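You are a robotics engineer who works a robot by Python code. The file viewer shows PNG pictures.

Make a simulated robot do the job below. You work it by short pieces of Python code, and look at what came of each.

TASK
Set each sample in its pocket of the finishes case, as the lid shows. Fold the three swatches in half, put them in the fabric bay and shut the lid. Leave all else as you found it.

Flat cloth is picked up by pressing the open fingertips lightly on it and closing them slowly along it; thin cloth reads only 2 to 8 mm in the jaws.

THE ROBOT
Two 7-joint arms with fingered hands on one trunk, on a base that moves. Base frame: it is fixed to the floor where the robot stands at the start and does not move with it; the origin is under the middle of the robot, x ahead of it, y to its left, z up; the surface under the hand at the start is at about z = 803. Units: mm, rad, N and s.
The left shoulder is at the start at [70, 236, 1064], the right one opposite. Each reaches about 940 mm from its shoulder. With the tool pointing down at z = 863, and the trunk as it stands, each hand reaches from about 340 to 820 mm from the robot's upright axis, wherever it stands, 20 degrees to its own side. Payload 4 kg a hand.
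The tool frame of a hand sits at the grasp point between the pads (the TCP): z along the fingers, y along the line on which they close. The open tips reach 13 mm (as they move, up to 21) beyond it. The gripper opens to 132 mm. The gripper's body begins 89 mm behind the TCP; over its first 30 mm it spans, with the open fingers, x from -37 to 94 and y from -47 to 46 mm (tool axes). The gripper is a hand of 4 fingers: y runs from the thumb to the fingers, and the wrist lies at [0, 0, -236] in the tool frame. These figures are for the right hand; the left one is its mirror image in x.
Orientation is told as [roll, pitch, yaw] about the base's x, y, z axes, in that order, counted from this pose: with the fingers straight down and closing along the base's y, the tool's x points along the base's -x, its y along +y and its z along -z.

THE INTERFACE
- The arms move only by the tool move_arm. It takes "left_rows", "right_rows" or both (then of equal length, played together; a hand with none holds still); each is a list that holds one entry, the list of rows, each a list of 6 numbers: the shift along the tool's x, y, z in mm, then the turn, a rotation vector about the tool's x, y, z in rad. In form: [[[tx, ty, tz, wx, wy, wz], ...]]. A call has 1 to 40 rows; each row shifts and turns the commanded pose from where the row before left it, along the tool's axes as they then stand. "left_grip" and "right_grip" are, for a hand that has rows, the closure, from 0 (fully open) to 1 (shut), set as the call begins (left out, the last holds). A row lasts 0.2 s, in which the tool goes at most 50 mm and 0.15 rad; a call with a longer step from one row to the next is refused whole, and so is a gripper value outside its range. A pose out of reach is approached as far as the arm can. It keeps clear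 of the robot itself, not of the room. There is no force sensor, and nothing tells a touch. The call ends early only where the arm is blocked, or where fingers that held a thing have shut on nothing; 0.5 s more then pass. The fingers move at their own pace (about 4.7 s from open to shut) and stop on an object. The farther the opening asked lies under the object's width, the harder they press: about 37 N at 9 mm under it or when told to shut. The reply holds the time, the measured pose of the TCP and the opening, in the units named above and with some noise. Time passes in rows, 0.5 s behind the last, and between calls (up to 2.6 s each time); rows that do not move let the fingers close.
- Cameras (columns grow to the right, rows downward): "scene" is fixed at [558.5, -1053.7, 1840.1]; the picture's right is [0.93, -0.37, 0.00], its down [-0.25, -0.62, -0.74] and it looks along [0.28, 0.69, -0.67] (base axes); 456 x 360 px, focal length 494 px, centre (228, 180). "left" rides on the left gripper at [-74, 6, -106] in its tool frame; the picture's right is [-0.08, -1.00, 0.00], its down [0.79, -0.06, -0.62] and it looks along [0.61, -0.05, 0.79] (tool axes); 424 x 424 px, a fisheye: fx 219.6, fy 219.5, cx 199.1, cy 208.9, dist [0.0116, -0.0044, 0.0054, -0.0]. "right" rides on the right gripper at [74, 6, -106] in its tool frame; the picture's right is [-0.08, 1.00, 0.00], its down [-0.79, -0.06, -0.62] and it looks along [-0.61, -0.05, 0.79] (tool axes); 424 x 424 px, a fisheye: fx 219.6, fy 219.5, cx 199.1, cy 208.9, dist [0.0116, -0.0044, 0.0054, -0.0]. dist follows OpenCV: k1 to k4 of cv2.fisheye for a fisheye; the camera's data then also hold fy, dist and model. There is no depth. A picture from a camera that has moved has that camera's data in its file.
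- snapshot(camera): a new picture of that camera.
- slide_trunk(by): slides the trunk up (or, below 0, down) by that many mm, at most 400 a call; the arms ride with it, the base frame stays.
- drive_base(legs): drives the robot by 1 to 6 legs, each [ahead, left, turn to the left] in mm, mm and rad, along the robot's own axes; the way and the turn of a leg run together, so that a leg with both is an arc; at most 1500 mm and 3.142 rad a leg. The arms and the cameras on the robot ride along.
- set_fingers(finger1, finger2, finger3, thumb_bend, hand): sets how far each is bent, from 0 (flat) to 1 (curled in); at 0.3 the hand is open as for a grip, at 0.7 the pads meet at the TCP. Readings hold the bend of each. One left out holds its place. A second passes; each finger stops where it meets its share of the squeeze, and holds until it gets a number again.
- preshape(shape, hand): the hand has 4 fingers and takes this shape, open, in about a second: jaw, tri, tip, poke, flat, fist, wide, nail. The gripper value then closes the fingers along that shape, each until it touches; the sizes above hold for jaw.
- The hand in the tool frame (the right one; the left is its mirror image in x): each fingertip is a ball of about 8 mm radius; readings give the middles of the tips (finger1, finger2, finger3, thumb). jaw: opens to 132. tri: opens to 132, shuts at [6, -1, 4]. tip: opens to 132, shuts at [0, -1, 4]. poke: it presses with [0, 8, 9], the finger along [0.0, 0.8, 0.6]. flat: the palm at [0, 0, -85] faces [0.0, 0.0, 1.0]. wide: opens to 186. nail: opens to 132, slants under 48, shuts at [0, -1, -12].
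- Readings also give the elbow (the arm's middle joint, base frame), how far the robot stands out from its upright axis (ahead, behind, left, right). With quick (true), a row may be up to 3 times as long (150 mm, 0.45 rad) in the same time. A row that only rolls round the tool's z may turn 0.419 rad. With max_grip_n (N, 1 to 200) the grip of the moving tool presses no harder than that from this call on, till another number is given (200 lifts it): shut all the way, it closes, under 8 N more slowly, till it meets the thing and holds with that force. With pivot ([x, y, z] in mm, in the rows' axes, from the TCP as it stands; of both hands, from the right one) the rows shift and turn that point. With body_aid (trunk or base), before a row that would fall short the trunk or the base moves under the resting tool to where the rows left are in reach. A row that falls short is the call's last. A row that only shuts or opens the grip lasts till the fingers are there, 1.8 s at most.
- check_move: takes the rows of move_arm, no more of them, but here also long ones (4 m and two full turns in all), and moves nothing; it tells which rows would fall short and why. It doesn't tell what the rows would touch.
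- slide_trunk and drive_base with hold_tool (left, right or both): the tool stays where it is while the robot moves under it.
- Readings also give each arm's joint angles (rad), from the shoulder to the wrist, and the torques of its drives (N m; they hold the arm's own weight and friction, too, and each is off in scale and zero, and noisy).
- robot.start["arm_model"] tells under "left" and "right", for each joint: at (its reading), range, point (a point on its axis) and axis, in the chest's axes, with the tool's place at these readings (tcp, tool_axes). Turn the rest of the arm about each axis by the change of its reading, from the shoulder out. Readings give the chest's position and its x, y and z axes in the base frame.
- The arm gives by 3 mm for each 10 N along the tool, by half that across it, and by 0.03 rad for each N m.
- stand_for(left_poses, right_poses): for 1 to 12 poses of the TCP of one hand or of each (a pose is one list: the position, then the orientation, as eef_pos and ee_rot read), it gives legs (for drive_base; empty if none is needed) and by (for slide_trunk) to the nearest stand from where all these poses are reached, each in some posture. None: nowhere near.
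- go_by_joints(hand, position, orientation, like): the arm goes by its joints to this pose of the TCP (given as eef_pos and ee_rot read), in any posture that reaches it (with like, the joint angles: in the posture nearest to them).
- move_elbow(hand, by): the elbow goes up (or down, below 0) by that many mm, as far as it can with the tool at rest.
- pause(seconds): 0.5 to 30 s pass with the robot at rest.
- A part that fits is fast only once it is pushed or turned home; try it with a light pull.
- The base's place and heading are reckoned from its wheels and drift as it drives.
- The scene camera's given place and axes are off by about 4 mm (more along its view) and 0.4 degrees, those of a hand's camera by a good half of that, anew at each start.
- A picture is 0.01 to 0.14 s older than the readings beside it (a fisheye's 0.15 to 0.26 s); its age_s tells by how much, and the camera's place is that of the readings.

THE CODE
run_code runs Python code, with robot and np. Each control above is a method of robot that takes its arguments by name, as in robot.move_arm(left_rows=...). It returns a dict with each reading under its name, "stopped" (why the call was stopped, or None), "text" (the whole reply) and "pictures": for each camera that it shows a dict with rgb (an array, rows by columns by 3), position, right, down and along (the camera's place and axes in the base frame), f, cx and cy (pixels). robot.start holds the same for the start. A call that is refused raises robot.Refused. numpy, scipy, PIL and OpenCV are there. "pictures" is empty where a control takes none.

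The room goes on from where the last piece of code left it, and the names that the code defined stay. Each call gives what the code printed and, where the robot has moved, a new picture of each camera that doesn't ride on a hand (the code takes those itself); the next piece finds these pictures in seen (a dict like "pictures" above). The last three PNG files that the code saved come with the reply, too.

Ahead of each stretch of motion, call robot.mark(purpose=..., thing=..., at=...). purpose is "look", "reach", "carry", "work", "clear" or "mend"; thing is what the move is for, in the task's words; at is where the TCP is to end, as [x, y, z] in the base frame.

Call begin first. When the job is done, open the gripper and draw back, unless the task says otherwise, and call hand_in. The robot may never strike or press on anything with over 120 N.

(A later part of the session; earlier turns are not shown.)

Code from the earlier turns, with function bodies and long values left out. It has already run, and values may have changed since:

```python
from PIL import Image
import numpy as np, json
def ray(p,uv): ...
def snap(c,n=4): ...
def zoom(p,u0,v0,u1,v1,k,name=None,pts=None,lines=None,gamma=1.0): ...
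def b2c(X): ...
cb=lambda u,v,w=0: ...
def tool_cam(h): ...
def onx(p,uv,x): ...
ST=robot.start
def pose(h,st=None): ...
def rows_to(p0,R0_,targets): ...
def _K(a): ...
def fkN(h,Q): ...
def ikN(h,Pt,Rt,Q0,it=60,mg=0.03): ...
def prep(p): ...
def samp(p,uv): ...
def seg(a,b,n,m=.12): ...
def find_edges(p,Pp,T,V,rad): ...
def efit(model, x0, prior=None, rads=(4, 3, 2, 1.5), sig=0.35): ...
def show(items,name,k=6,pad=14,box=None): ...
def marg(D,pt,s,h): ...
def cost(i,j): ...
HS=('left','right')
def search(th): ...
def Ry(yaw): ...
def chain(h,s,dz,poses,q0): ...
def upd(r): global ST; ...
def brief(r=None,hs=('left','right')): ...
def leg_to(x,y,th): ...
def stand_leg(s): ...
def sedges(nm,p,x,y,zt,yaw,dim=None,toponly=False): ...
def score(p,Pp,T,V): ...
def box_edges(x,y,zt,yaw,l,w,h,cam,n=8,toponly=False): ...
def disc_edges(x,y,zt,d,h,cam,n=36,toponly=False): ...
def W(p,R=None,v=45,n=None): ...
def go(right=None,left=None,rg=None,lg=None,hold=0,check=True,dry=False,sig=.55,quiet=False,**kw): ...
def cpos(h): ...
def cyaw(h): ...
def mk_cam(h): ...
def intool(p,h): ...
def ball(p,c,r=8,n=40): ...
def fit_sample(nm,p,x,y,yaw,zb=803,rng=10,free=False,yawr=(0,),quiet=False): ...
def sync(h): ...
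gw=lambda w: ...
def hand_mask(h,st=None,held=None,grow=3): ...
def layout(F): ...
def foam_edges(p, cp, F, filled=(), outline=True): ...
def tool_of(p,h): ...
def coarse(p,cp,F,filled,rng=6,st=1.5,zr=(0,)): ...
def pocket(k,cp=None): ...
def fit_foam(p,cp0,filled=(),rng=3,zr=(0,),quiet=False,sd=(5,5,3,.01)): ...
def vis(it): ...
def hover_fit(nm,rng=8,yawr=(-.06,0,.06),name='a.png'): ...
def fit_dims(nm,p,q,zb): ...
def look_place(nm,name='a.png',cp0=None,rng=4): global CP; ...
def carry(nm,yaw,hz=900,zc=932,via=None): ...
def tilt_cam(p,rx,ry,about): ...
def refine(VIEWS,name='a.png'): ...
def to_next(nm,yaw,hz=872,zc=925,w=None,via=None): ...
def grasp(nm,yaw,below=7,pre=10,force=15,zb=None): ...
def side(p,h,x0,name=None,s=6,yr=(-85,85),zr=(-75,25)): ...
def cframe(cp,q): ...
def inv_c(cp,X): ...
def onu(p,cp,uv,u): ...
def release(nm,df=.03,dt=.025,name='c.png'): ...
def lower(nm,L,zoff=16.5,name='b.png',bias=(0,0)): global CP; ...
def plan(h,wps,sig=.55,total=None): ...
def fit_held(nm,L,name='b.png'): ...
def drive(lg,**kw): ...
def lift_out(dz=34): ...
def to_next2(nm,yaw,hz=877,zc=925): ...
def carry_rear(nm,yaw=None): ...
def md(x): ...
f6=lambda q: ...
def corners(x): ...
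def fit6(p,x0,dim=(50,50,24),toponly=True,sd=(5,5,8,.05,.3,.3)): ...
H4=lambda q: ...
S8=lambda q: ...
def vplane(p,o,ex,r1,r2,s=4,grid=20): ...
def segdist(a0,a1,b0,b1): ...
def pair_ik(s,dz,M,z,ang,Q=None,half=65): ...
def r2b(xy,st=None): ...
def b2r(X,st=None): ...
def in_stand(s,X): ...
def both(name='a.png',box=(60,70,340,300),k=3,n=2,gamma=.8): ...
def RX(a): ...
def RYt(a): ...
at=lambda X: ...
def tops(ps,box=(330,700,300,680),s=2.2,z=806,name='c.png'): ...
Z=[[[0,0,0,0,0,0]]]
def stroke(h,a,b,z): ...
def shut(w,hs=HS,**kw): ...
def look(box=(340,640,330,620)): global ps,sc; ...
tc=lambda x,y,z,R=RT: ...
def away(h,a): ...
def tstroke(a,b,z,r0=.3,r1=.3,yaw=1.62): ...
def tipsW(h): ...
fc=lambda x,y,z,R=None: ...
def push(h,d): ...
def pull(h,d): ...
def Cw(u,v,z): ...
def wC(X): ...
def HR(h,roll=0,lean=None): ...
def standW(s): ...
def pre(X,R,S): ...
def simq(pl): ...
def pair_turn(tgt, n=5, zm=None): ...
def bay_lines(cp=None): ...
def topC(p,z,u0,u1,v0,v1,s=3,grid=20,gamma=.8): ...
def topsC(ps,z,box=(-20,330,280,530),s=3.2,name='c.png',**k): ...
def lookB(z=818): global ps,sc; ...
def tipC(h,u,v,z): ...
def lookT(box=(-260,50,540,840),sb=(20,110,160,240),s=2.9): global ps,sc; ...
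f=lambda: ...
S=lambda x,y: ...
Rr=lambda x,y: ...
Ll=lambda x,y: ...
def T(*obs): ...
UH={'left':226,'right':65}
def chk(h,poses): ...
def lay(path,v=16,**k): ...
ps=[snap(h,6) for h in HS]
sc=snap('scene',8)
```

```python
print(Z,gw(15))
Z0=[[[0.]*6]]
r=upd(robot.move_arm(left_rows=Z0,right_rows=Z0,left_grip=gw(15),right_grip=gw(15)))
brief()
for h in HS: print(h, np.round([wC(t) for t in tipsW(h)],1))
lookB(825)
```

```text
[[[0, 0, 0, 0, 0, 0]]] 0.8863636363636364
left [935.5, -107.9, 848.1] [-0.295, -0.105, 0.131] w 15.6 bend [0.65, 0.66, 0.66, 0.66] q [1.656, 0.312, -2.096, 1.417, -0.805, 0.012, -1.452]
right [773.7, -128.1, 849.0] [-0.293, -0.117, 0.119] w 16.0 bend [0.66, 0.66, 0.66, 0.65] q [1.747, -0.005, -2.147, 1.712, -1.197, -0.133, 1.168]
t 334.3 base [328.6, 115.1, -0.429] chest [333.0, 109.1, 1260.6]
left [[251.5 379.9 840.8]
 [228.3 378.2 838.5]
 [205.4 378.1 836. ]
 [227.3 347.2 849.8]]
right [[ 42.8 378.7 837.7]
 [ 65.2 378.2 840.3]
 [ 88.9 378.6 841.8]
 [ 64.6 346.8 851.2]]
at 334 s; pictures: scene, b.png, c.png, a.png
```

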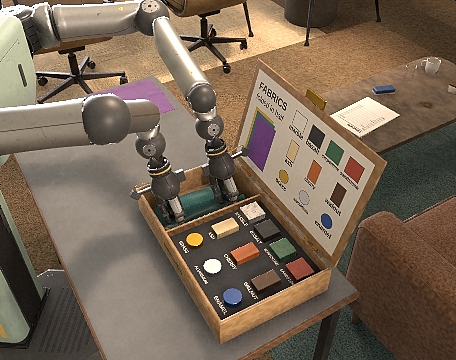

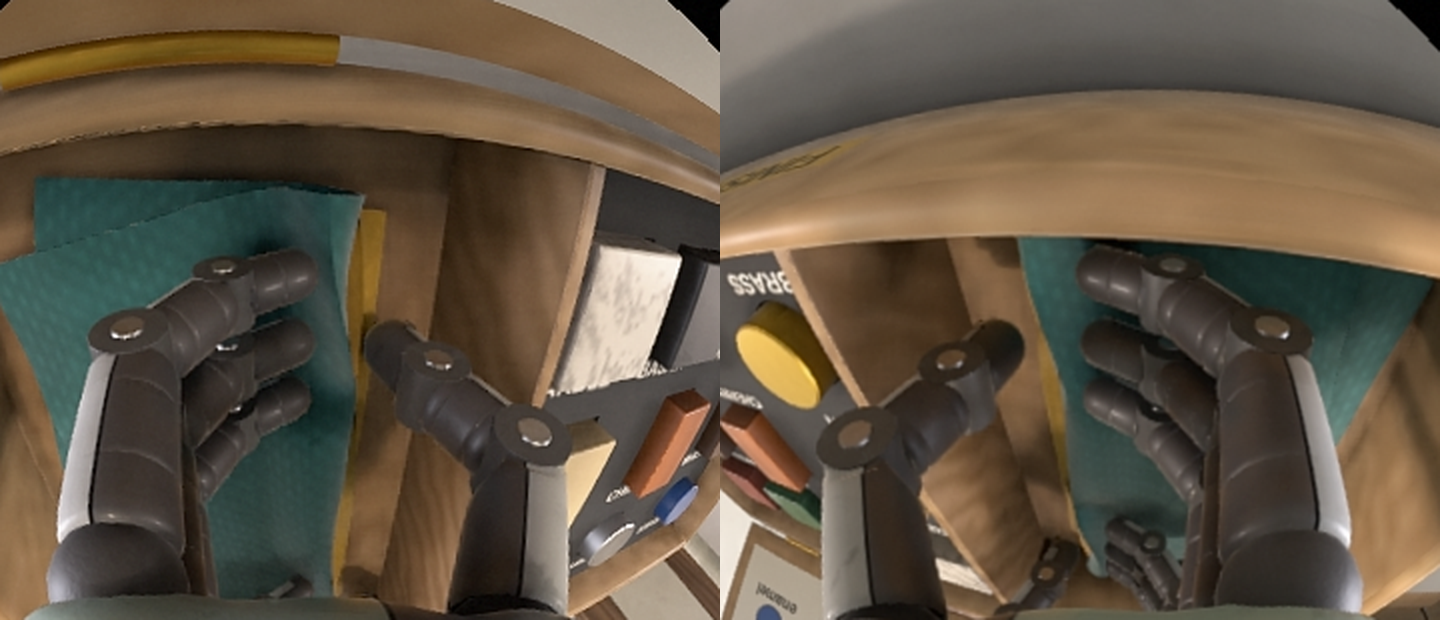

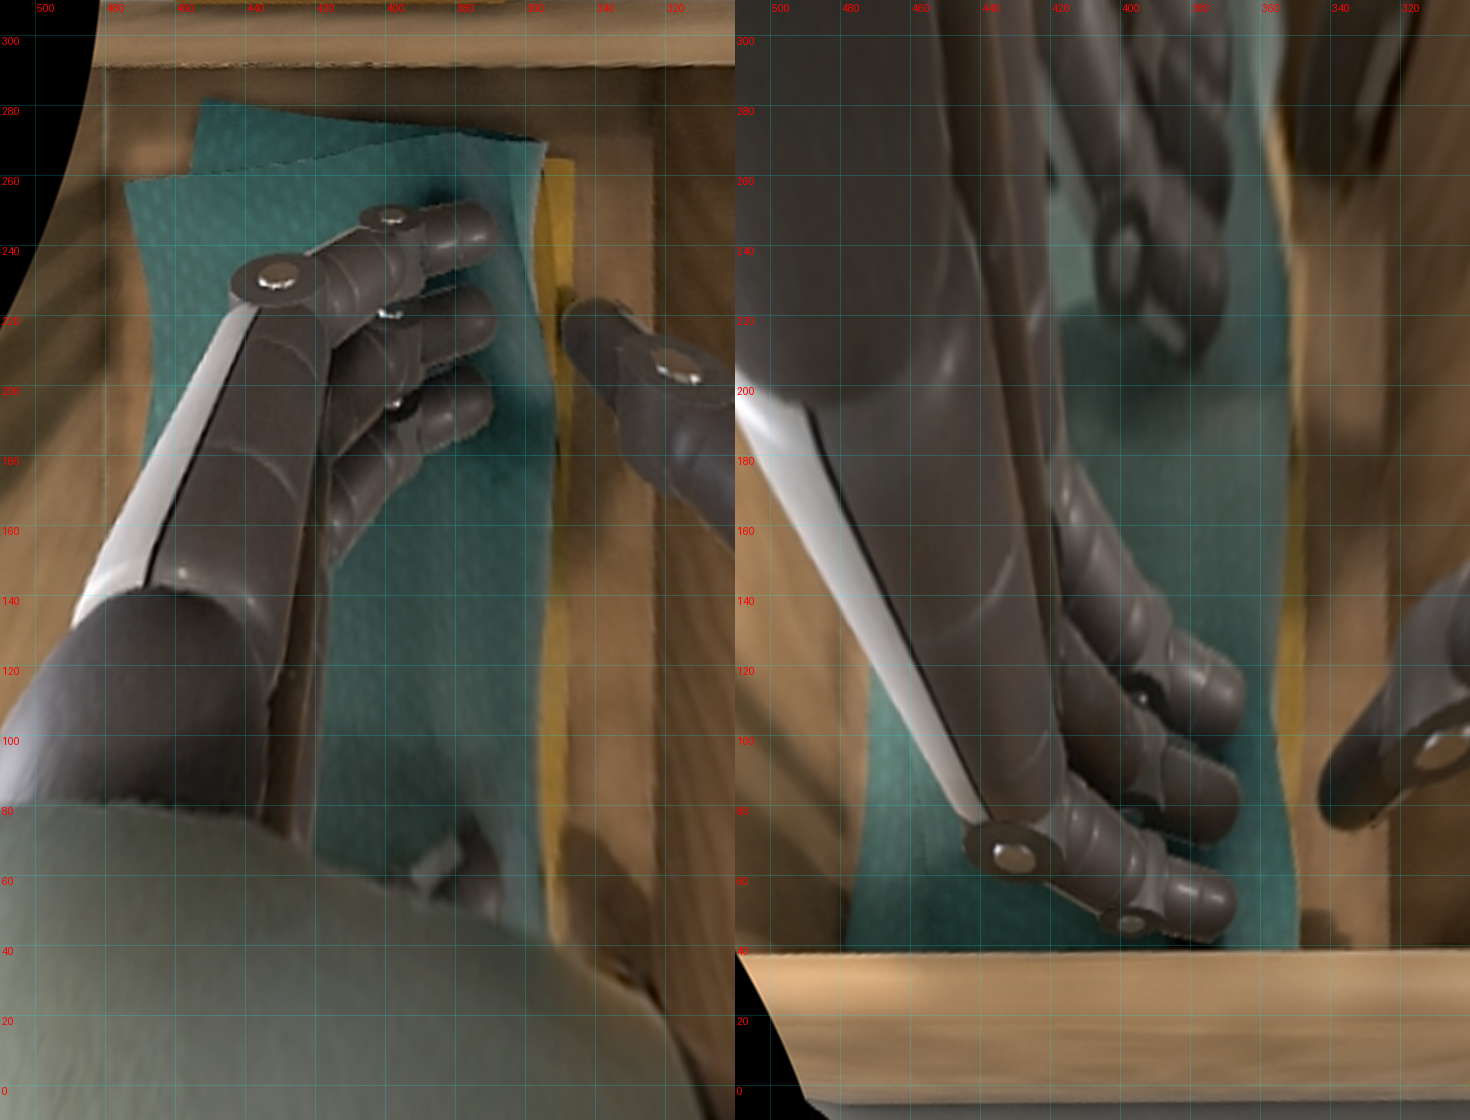

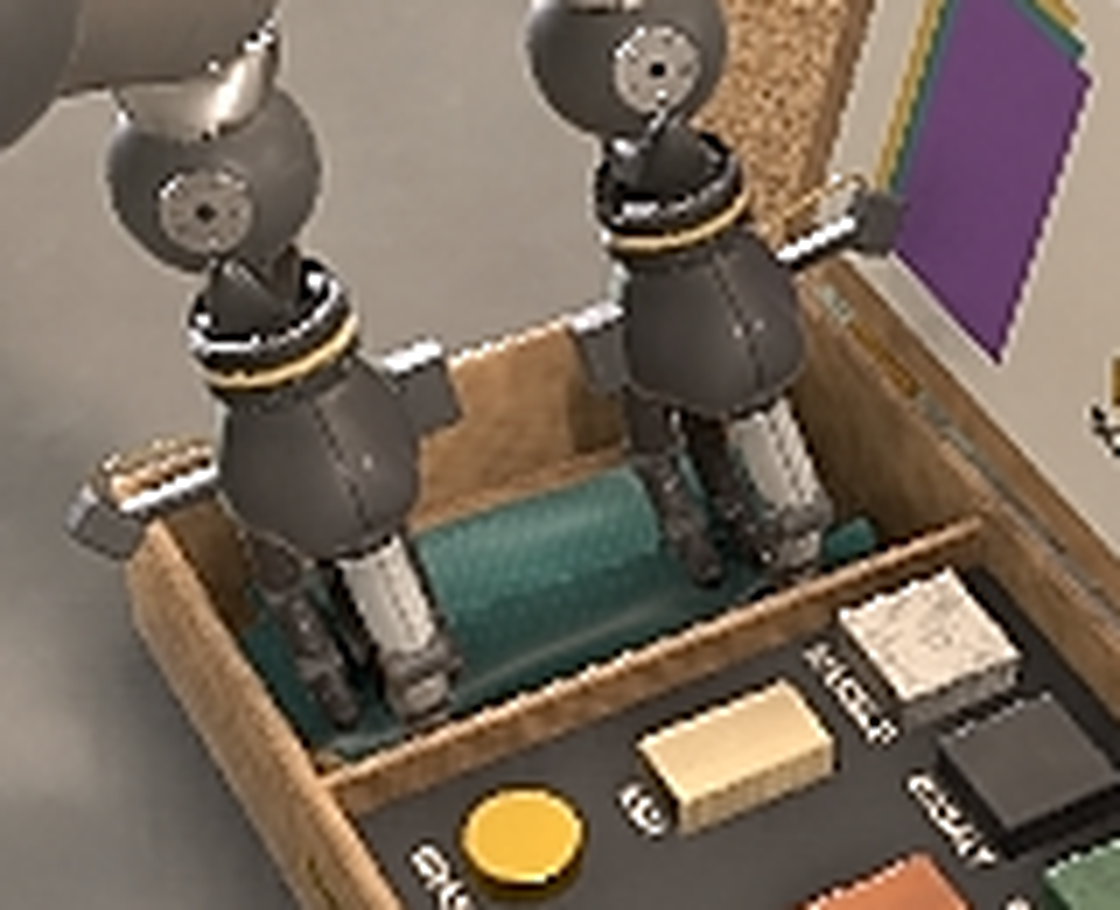

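```python
robot.mark(purpose='clear',thing='teal swatch',at=Cw(145,420,965).tolist())
r=lay([(364,872,.3),(385,920,.15),(420,965,0)],v=35)
lookB(820)
```

```text
right rows 6 at [767.8 -72.9 966. ] rot [0.005, -0.115, 0.121] err [0.2 1.3 1. ] [ 0.004  0.006 -0.002] w 15.0 bend [0.66, 0.66, 0.65, 0.66] t 336.0
left rows 6 at [928.1 -53.6 964.6] rot [0.005, -0.101, 0.133] err [ 0.8  0.7 -0.4] [ 0.005 -0.     0.01 ] w 14.6 bend [0.65, 0.66, 0.66, 0.66] t 336.0
at 336 s; pictures: scene, b.png, c.png, a.png
```

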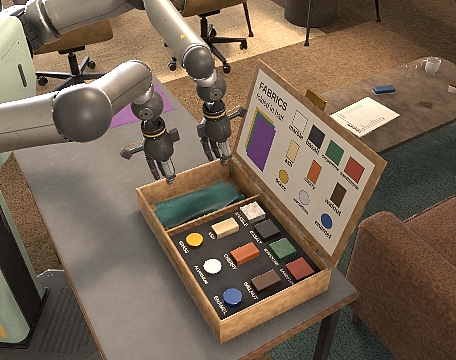

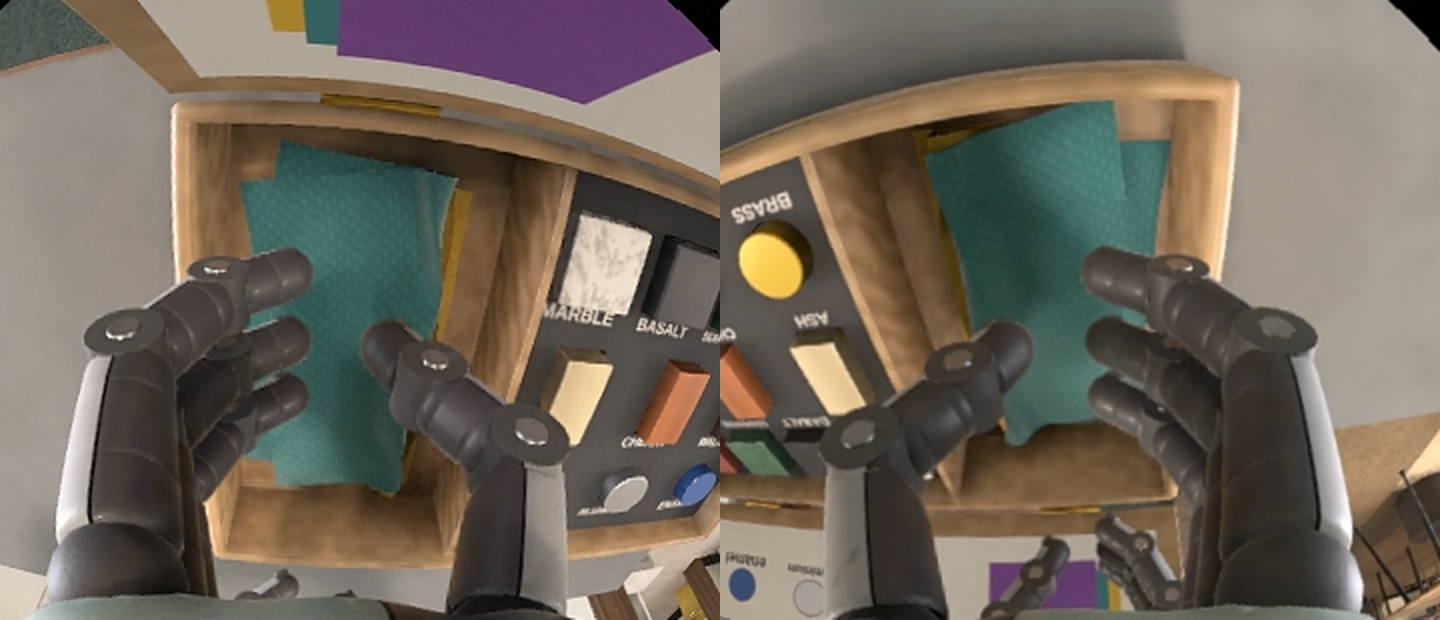

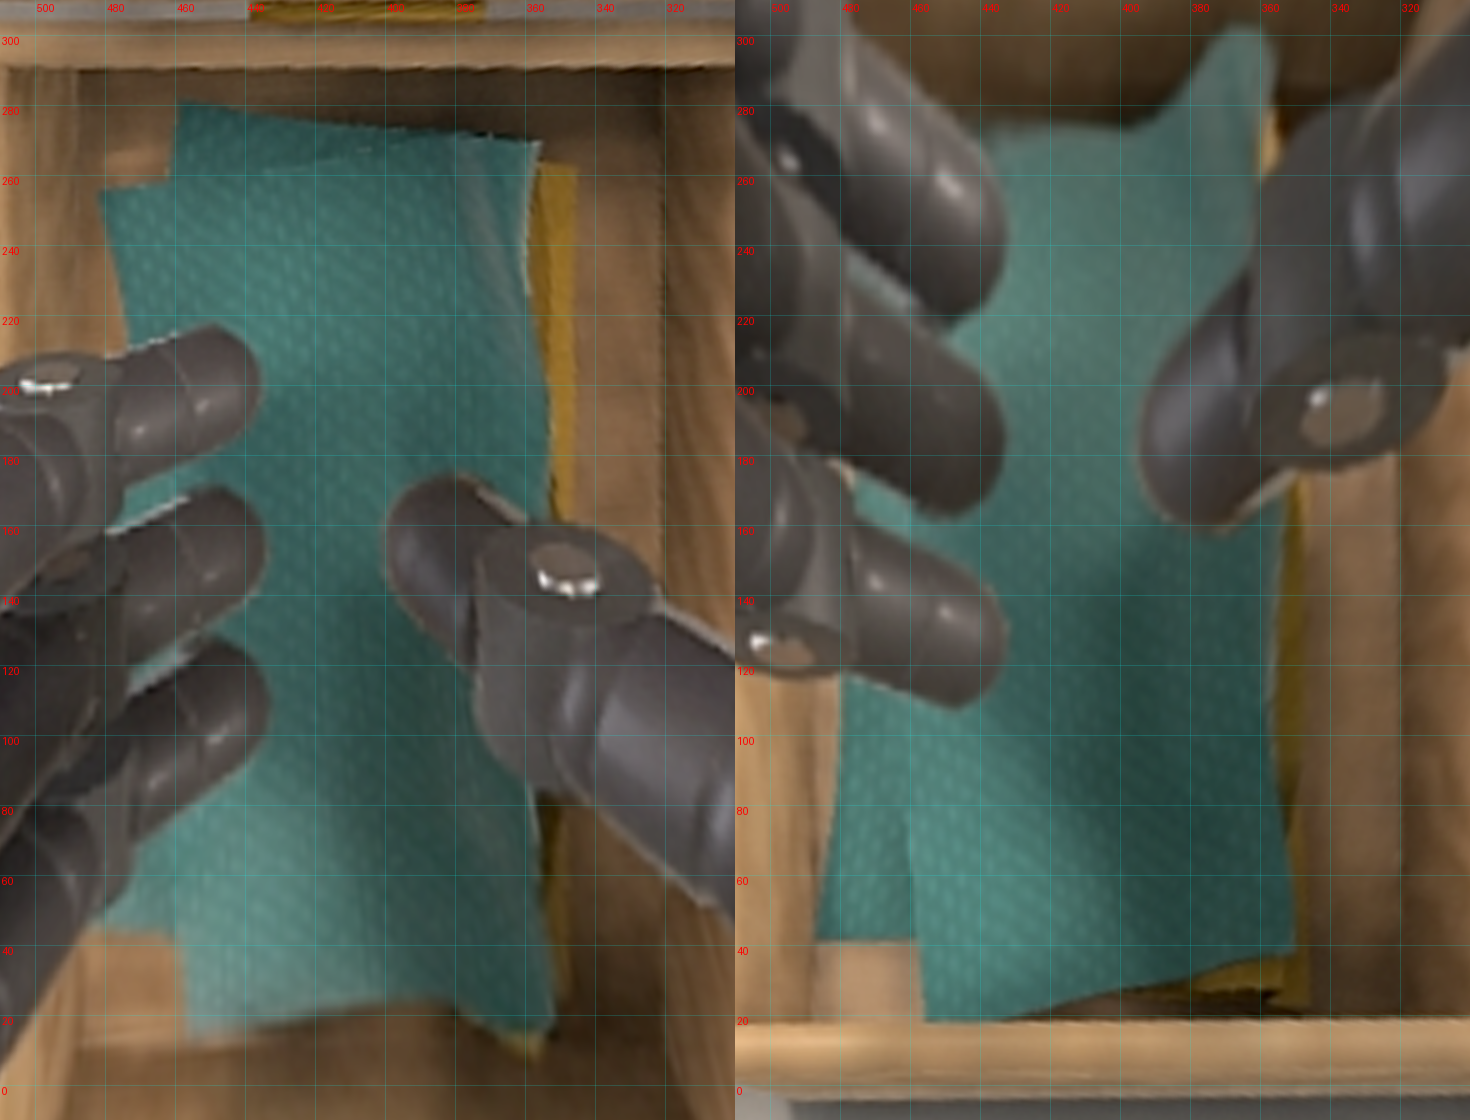

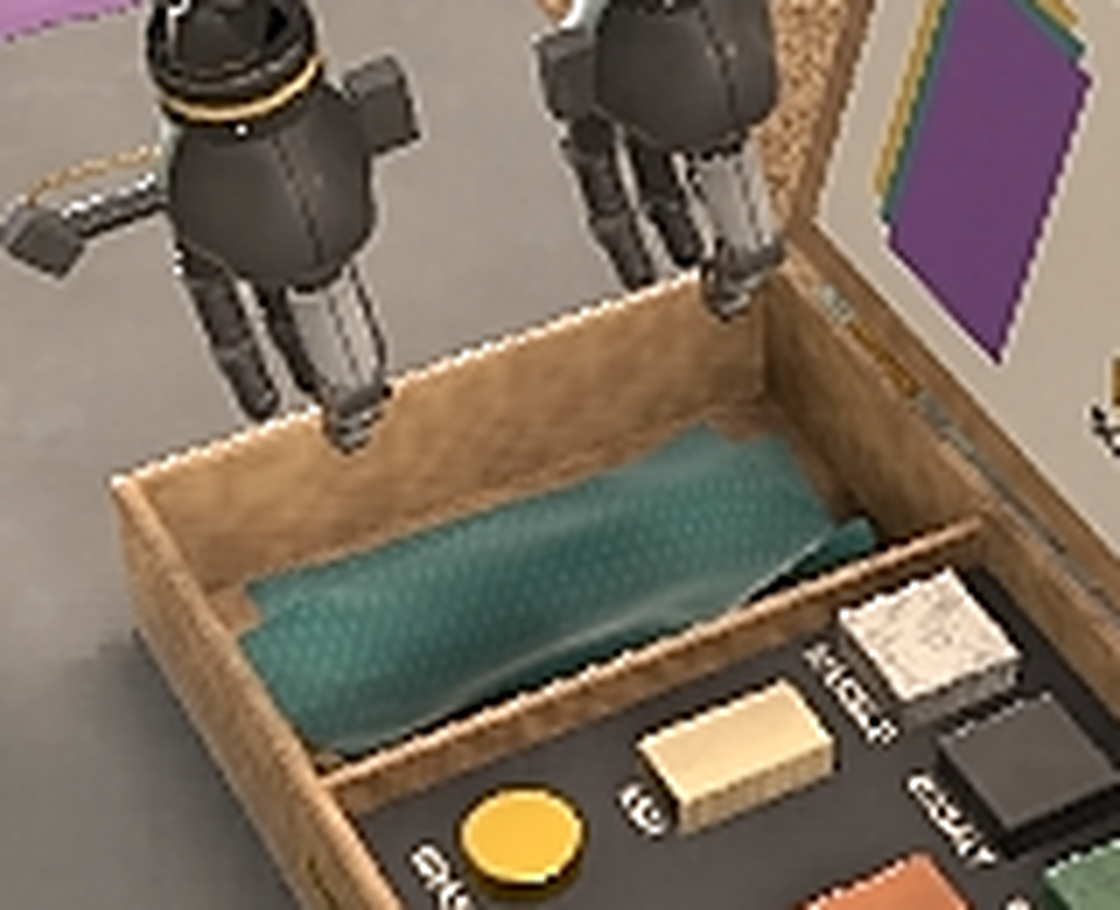

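```python
PS0=[snap(h,10) for h in HS]; SC0=snap('scene',10)
robot.mark(purpose='mend',thing='teal swatch',at=Cw(145,380,865).tolist())
for h in HS:
    upd(robot.set_fingers(finger1=.08,finger2=.62,finger3=.75,thumb_bend=.76,hand=h)); print(h,ST[h+'_bend'],ST[h+'_fingertips'])
for h in HS: print(h,ST[h+'_bend'],ST[h+'_fingertips'])
ps=[snap(h,6) for h in HS]
Image.fromarray(np.concatenate([np.array(zoom(p,0,0,424,424,2,gamma=.85)) for p in ps],1)).save('b.png')
sc=snap('scene',8); zoom(sc,110,80,270,230,6,'a.png',gamma=.9)
```

```text
left [0.49, 0.62, 0.75, 0.76] [[-22.4, 41.3, 9.0], [-0.3, 21.0, 4.9], [23.1, 0.5, -1.4], [0.2, 1.1, -2.4]]
right [0.48, 0.62, 0.75, 0.77] [[22.3, 44.5, 9.2], [-0.5, 21.0, 4.9], [-23.3, -1.4, -0.4], [-0.1, 0.7, -2.3]]
left [0.28, 0.62, 0.75, 0.76] [[-22.9, 76.8, 2.0], [-0.3, 21.0, 4.9], [22.8, -1.2, -0.8], [0.2, 1.1, -2.4]]
right [0.48, 0.62, 0.75, 0.77] [[22.3, 44.5, 9.2], [-0.5, 21.0, 4.9], [-23.3, -1.4, -0.4], [-0.1, 0.7, -2.3]]
at 338 s; pictures: scene, b.png, a.png
```

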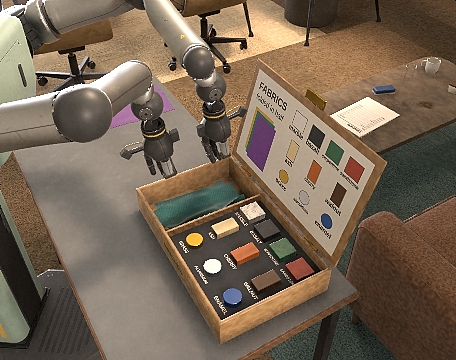

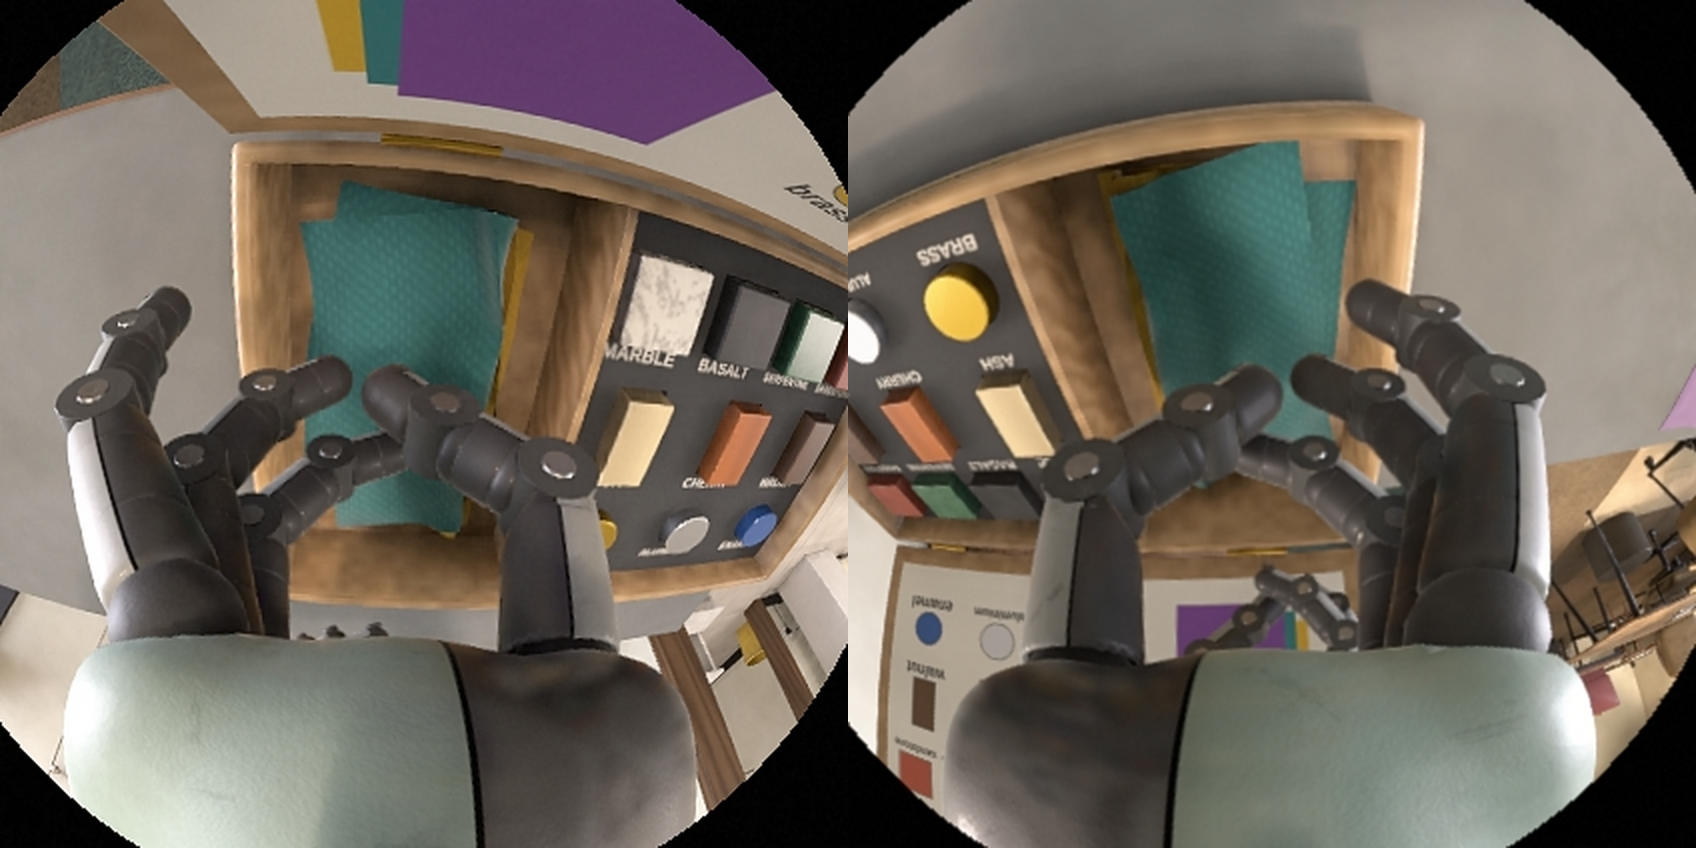

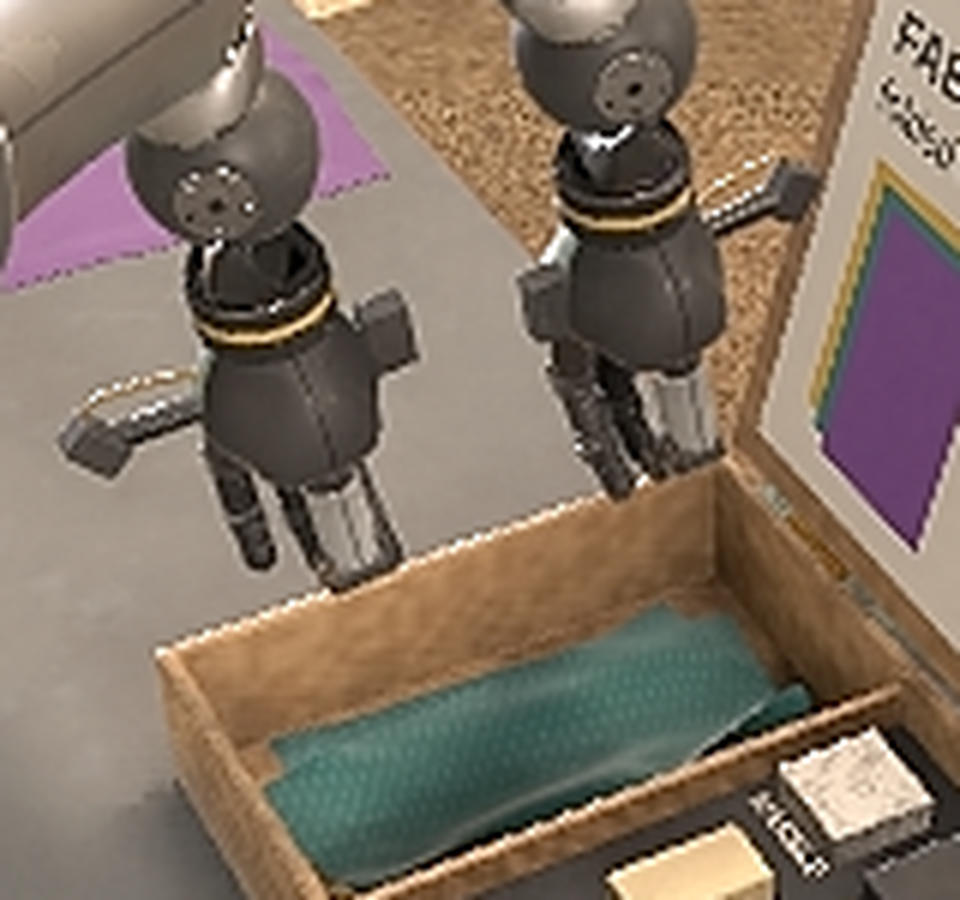

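```python
RP={'right':HR('right',.55,.12),'left':HR('left',.55,-.18)}
TF={'right':np.array([23,103,-13.]),'left':np.array([-23,103,-13.])}
def fp(h,u,v,z,R=None):
    R=RP[h] if R is None else R
    return Cw(u,v,z)-R@TF[h],R
for h,t in (('right',(24,451,905)),('left',(243,468,905))): print(h,np.round(wC(fp(h,*t)[0]),1))
# test the whole slide first
a={}
for h,pts in (('right',[(24,451,905),(18,451,820),(33,477,820)]),('left',[(243,468,905),(245,474,820),(263,466,820)])):
    a.update(chk(h,[fp(h,*t) for t in pts]))
print(robot.check_move(**a)['text'][:400])
robot.mark(purpose='mend',thing='teal swatch',at=fp('right',24,451,905)[0].tolist())
r=go(right=[W(*fp('right',24,451,905),v=25)],left=[W(*fp('left',243,468,905),v=25)],hold=2)
for h in HS: print(h,ST[h+'_bend'],ST[h+'_fingertips'], np.round([wC(t) for t in tipsW(h)],1))
lookB(818)
```

```text
right [ 52.  356.4 944.7]
left [212.7 373.4 942.9]
every row is in reach
left fingertips at the last pose, as now bent (base frame): [[963.0, -32.0, 821.0], [942.0, -85.0, 843.0], [918.0, -104.0, 855.0], [941.0, -99.0, 859.0]]
right fingertips at the last pose, as now bent (base frame): [[737.0, -81.0, 832.0], [764.0, -96.0, 844.0], [790.0, -108.0, 858.0], [767.0, -109.0, 861.0]]
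right rows 8 at [ 762.2 -138.3  944.8] rot [-0.544, 0.121, 0.118] err [-0.3  0.6  0.1] [ 0.006  0.002 -0.007] w 82.8 bend [0.09, 0.62, 0.75, 0.77] t 341.2
left rows 8 at [ 920.4 -101.5  943.1] rot [-0.545, -0.182, 0.127] err [0.5 0.7 0.2] [ 0.005 -0.001  0.004] w 83.2 bend [0.08, 0.62, 0.75, 0.77] t 341.2
left [0.08, 0.62, 0.75, 0.77] [[-22.9, 96.1, -7.0], [-0.3, 21.0, 4.9], [22.8, -1.2, -0.8], [0.2, 1.1, -2.4]] [[243.5 459.9 904.1]
 [216.2 389.4 928.3]
 [190.6 373.3 940.3]
 [212.9 376.2 944.5]]
right [0.09, 0.62, 0.75, 0.77] [[22.5, 95.8, -7.2], [-0.5, 21.0, 4.9], [-23.3, -1.4, -0.4], [-0.1, 0.7, -2.3]] [[ 24.7 442.9 904.4]
 [ 50.6 372.5 929.8]
 [ 75.  356.  943. ]
 [ 52.1 358.8 946.4]]
at 341 s; pictures: scene, b.png, c.png, a.png
```

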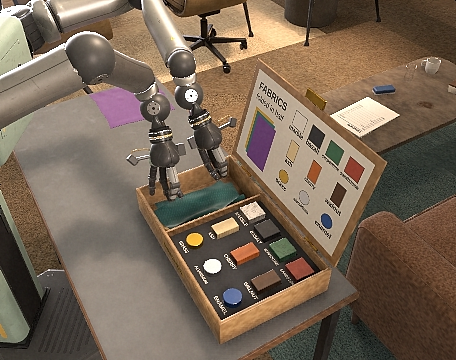

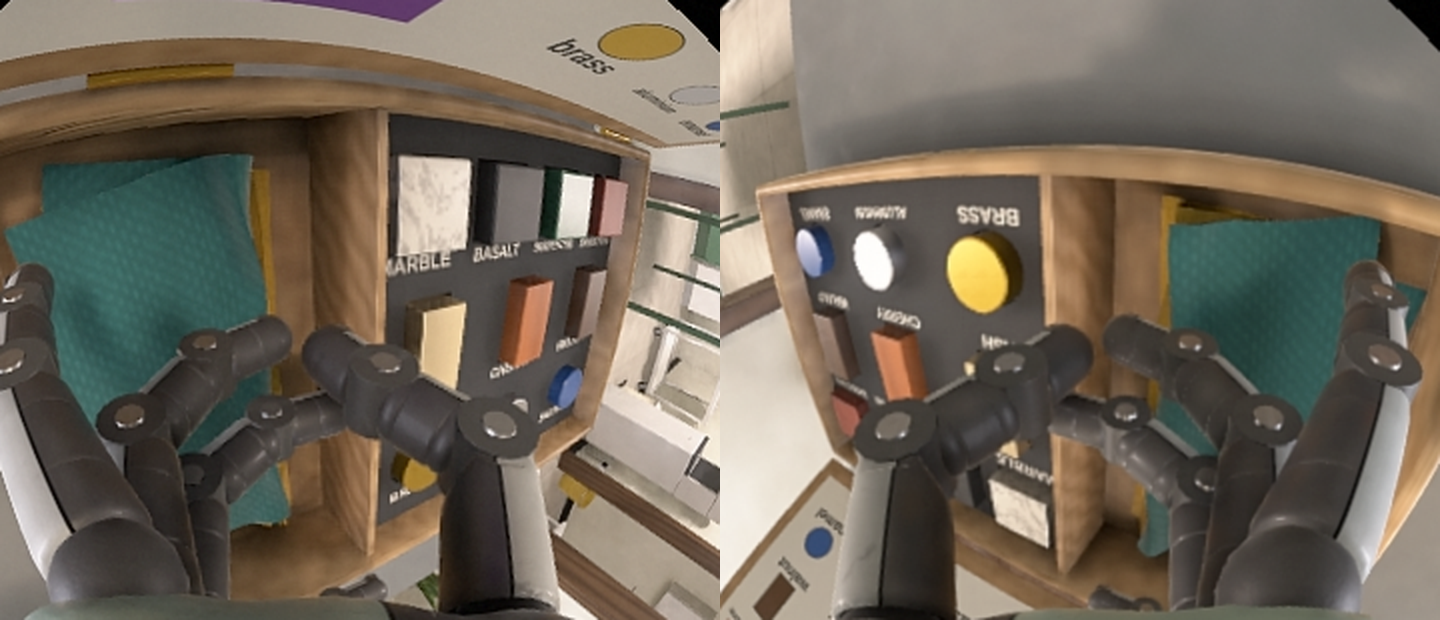

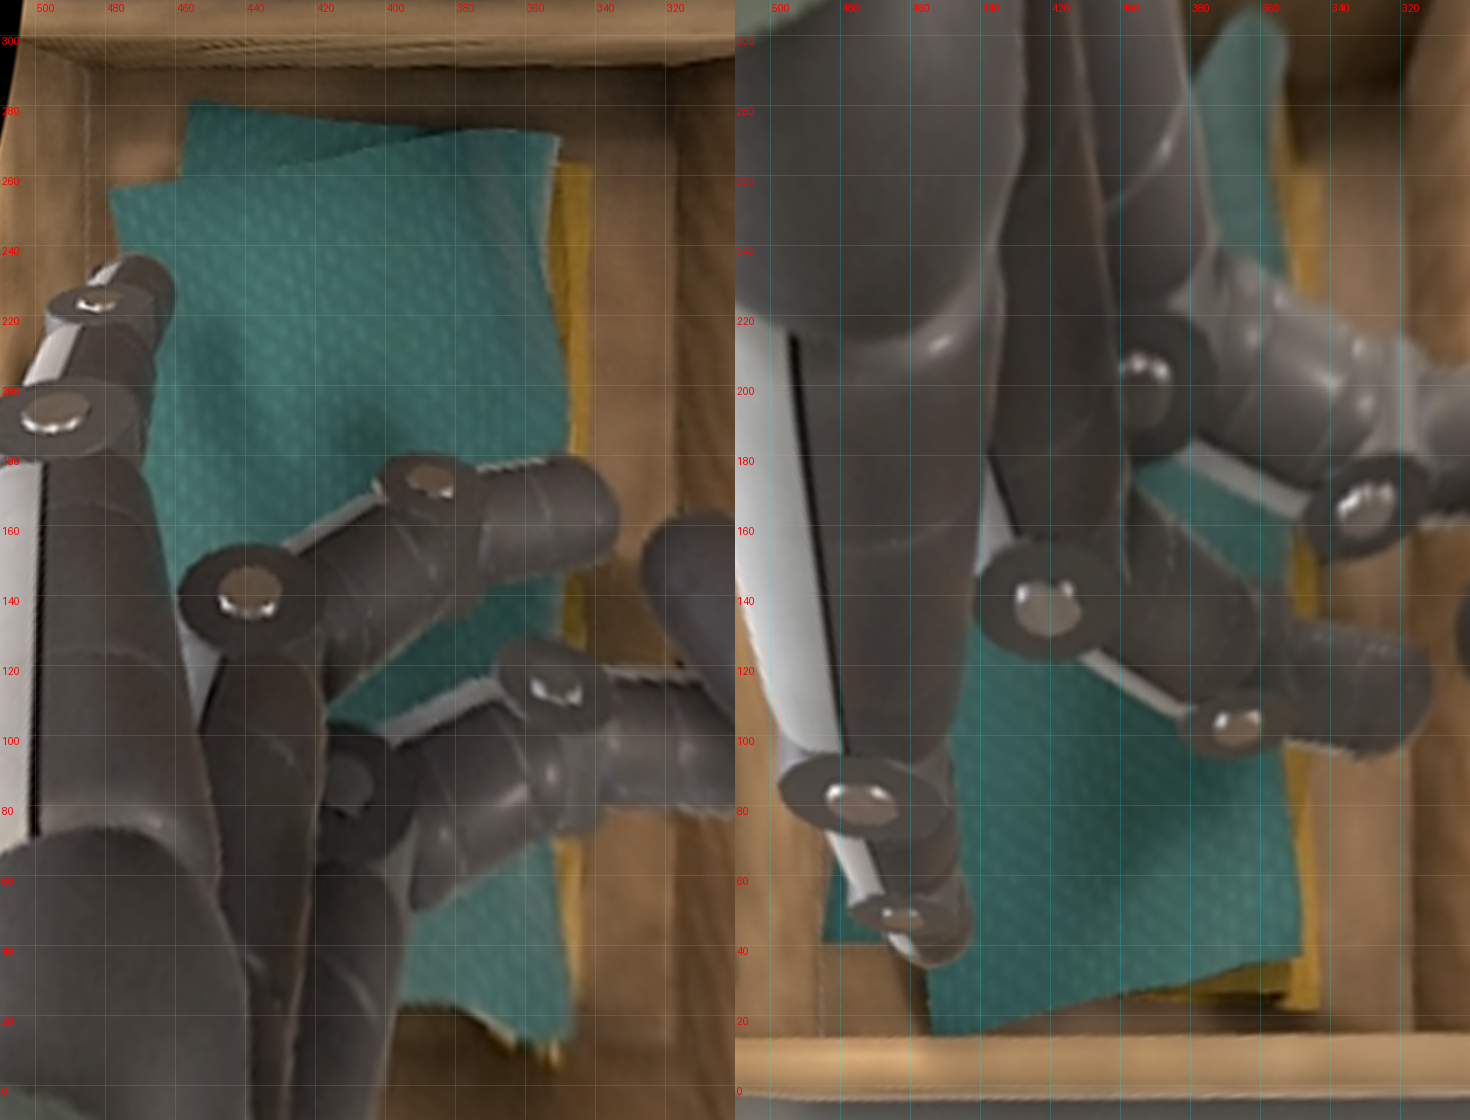

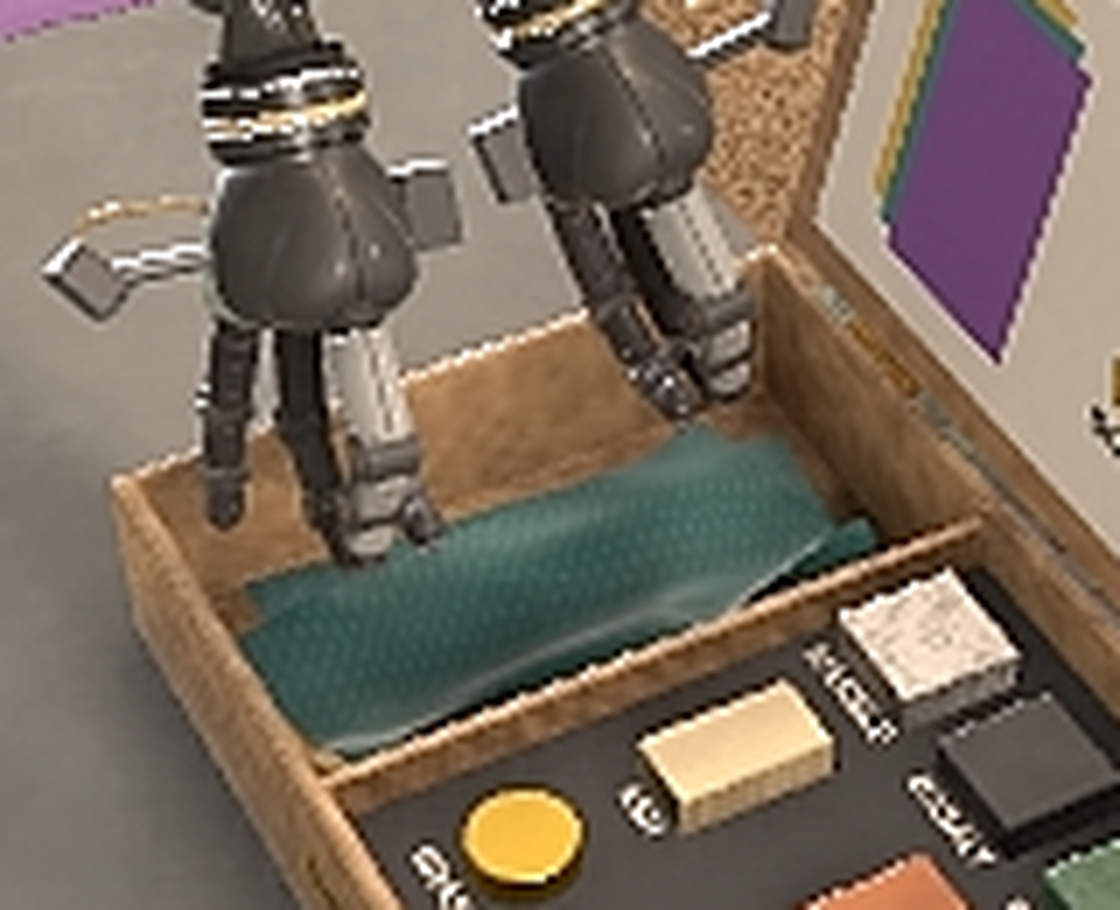

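```python
p=ps[1]; P0,R0=pose('right')
def ontool(p,uv,x):
    d=R0.T@ray(p,uv); o=R0.T@(p['position']-P0); return o+d*(x-o[0])/d[0]
px=lambda x,y:(30+(x-720)/2,20+y/2)
for nm,uv,x in (('dip',px(1385,290),31.5),('pip',px(1384,357),32.5),('tip',px(1365,277),23),('pipback',px(1421,372),32),('dipback',px(1408,298),31),('mcpback',px(1385,590),30)):
    t=ontool(p,uv,x); print(nm,np.round(t,1),np.round(wC(P0+R0@t)-wC(tipsW('right')[0]),1))
Image.fromarray(np.concatenate([np.array(topC(ps[0],887,230,310,430,510,9)),np.array(topC(ps[1],887,-20,60,430,510,9))],1)).save('b.png')
Image.fromarray(np.concatenate([np.array(topC(ps[0],816,220,300,430,510,9,gamma=.65)),np.array(topC(ps[1],816,0,80,430,510,9,gamma=.65))],1)).save('c.png')
```

```text
dip [ 31.5  82.5 -25.4] [-6.2 -2.  23.4]
pip [ 32.5  61.4 -53.2] [-3.  -5.7 58. ]
tip [23.  95.7 -0.8] [-1.2 -3.4 -5.3]
pipback [ 32.   68.1 -57.6] [-2.5  2.3 58.2]
dipback [ 31.   88.5 -28.4] [-5.7  4.7 22.8]
mcpback [ 30.   39.3 -92.3] [  4.9  -4.4 102.2]
at 341 s; pictures: b.png, c.png
```

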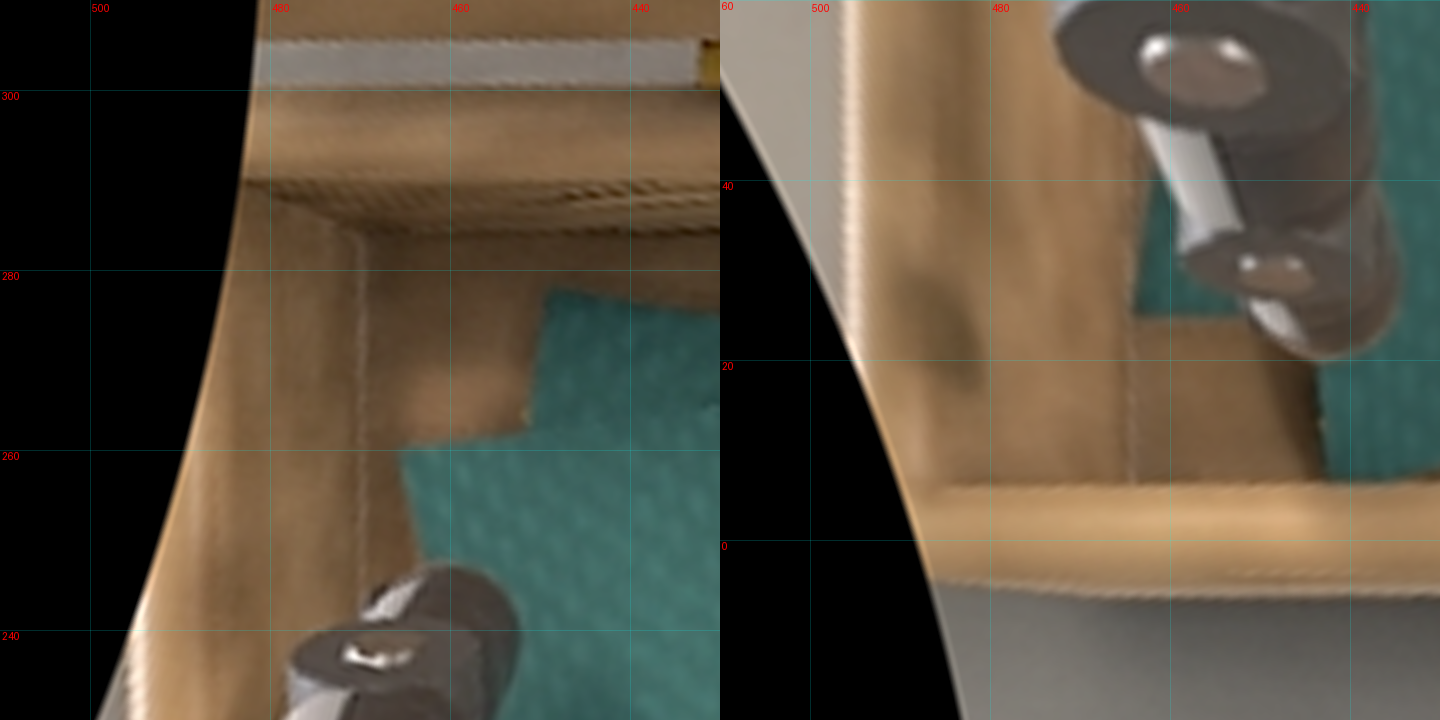

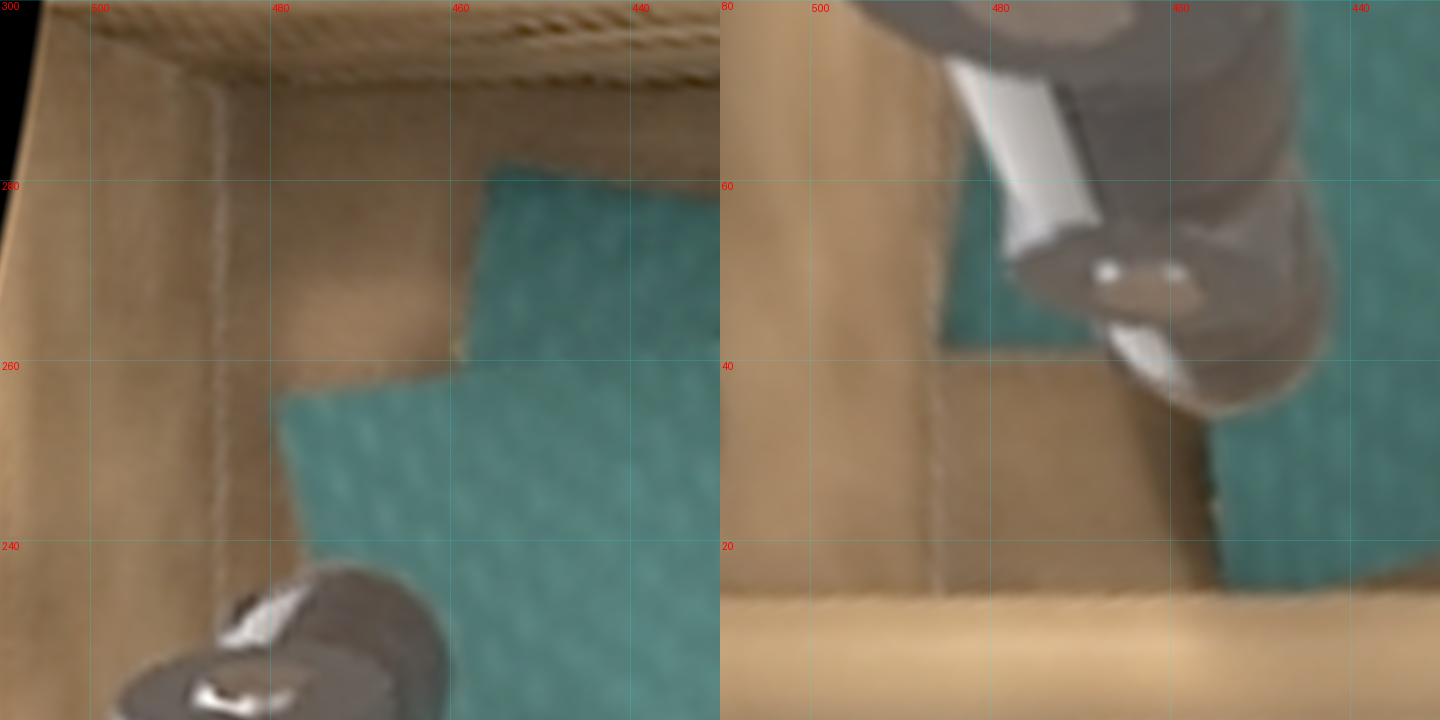

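```python
TF={'right':np.array([22.5,95.8,-7.2]),'left':np.array([-22.9,96.1,-7.])}
robot.mark(purpose='mend',thing='teal swatch',at=fp('right',17,448,821)[0].tolist())
r=go(right=[W(*fp('right',20,448,860),v=25),W(*fp('right',17,448,832),v=16),W(*fp('right',17,448,821),v=5)],left=[W(*fp('left',247,468,860),v=25),W(*fp('left',248,470,832),v=16),W(*fp('left',248,470,821),v=5)])
for h in HS: print(h,ST[h+'_bend'],ST[h+'_fingertips'][0], np.round([wC(t) for t in tipsW(h)],1))
def lookF():
    global ps,sc
    ps=[snap(h,6) for h in HS]
    Image.fromarray(np.concatenate([np.array(zoom(p,0,20,424,330,2,gamma=.7)) for p in ps],1)).save('b.png')
    topsC(ps,818,(-10,310,320,510),3.5,gamma=.7)
    sc=snap('scene',8); zoom(sc,120,120,280,250,7,'a.png',gamma=.8)
lookF()
```

```text
right rows 8 at [ 753.6 -132.7  863.3] rot [-0.541, 0.124, 0.119] err [-0.8  1.   1.4] [ 0.008  0.005 -0.006] w 82.8 bend [0.09, 0.62, 0.75, 0.77] t 343.1
left rows 8 at [924.1 -90.  861.5] rot [-0.543, -0.185, 0.127] err [0.8 0.6 1.1] [ 0.007 -0.004  0.004] w 83.2 bend [0.08, 0.62, 0.75, 0.77] t 343.1
left [0.08, 0.62, 0.75, 0.77] [-22.9, 96.1, -7.0] [[248.7 471.  822.8]
 [221.4 400.4 846.8]
 [195.7 384.2 858.6]
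 [218.  387.1 862.9]]
right [0.09, 0.62, 0.75, 0.77] [22.5, 95.8, -7.2] [[ 16.6 449.6 823.2]
 [ 42.6 379.1 848.3]
 [ 67.2 362.6 861.5]
 [ 44.2 365.4 864.9]]
at 347 s; pictures: scene, b.png, c.png, a.png
```

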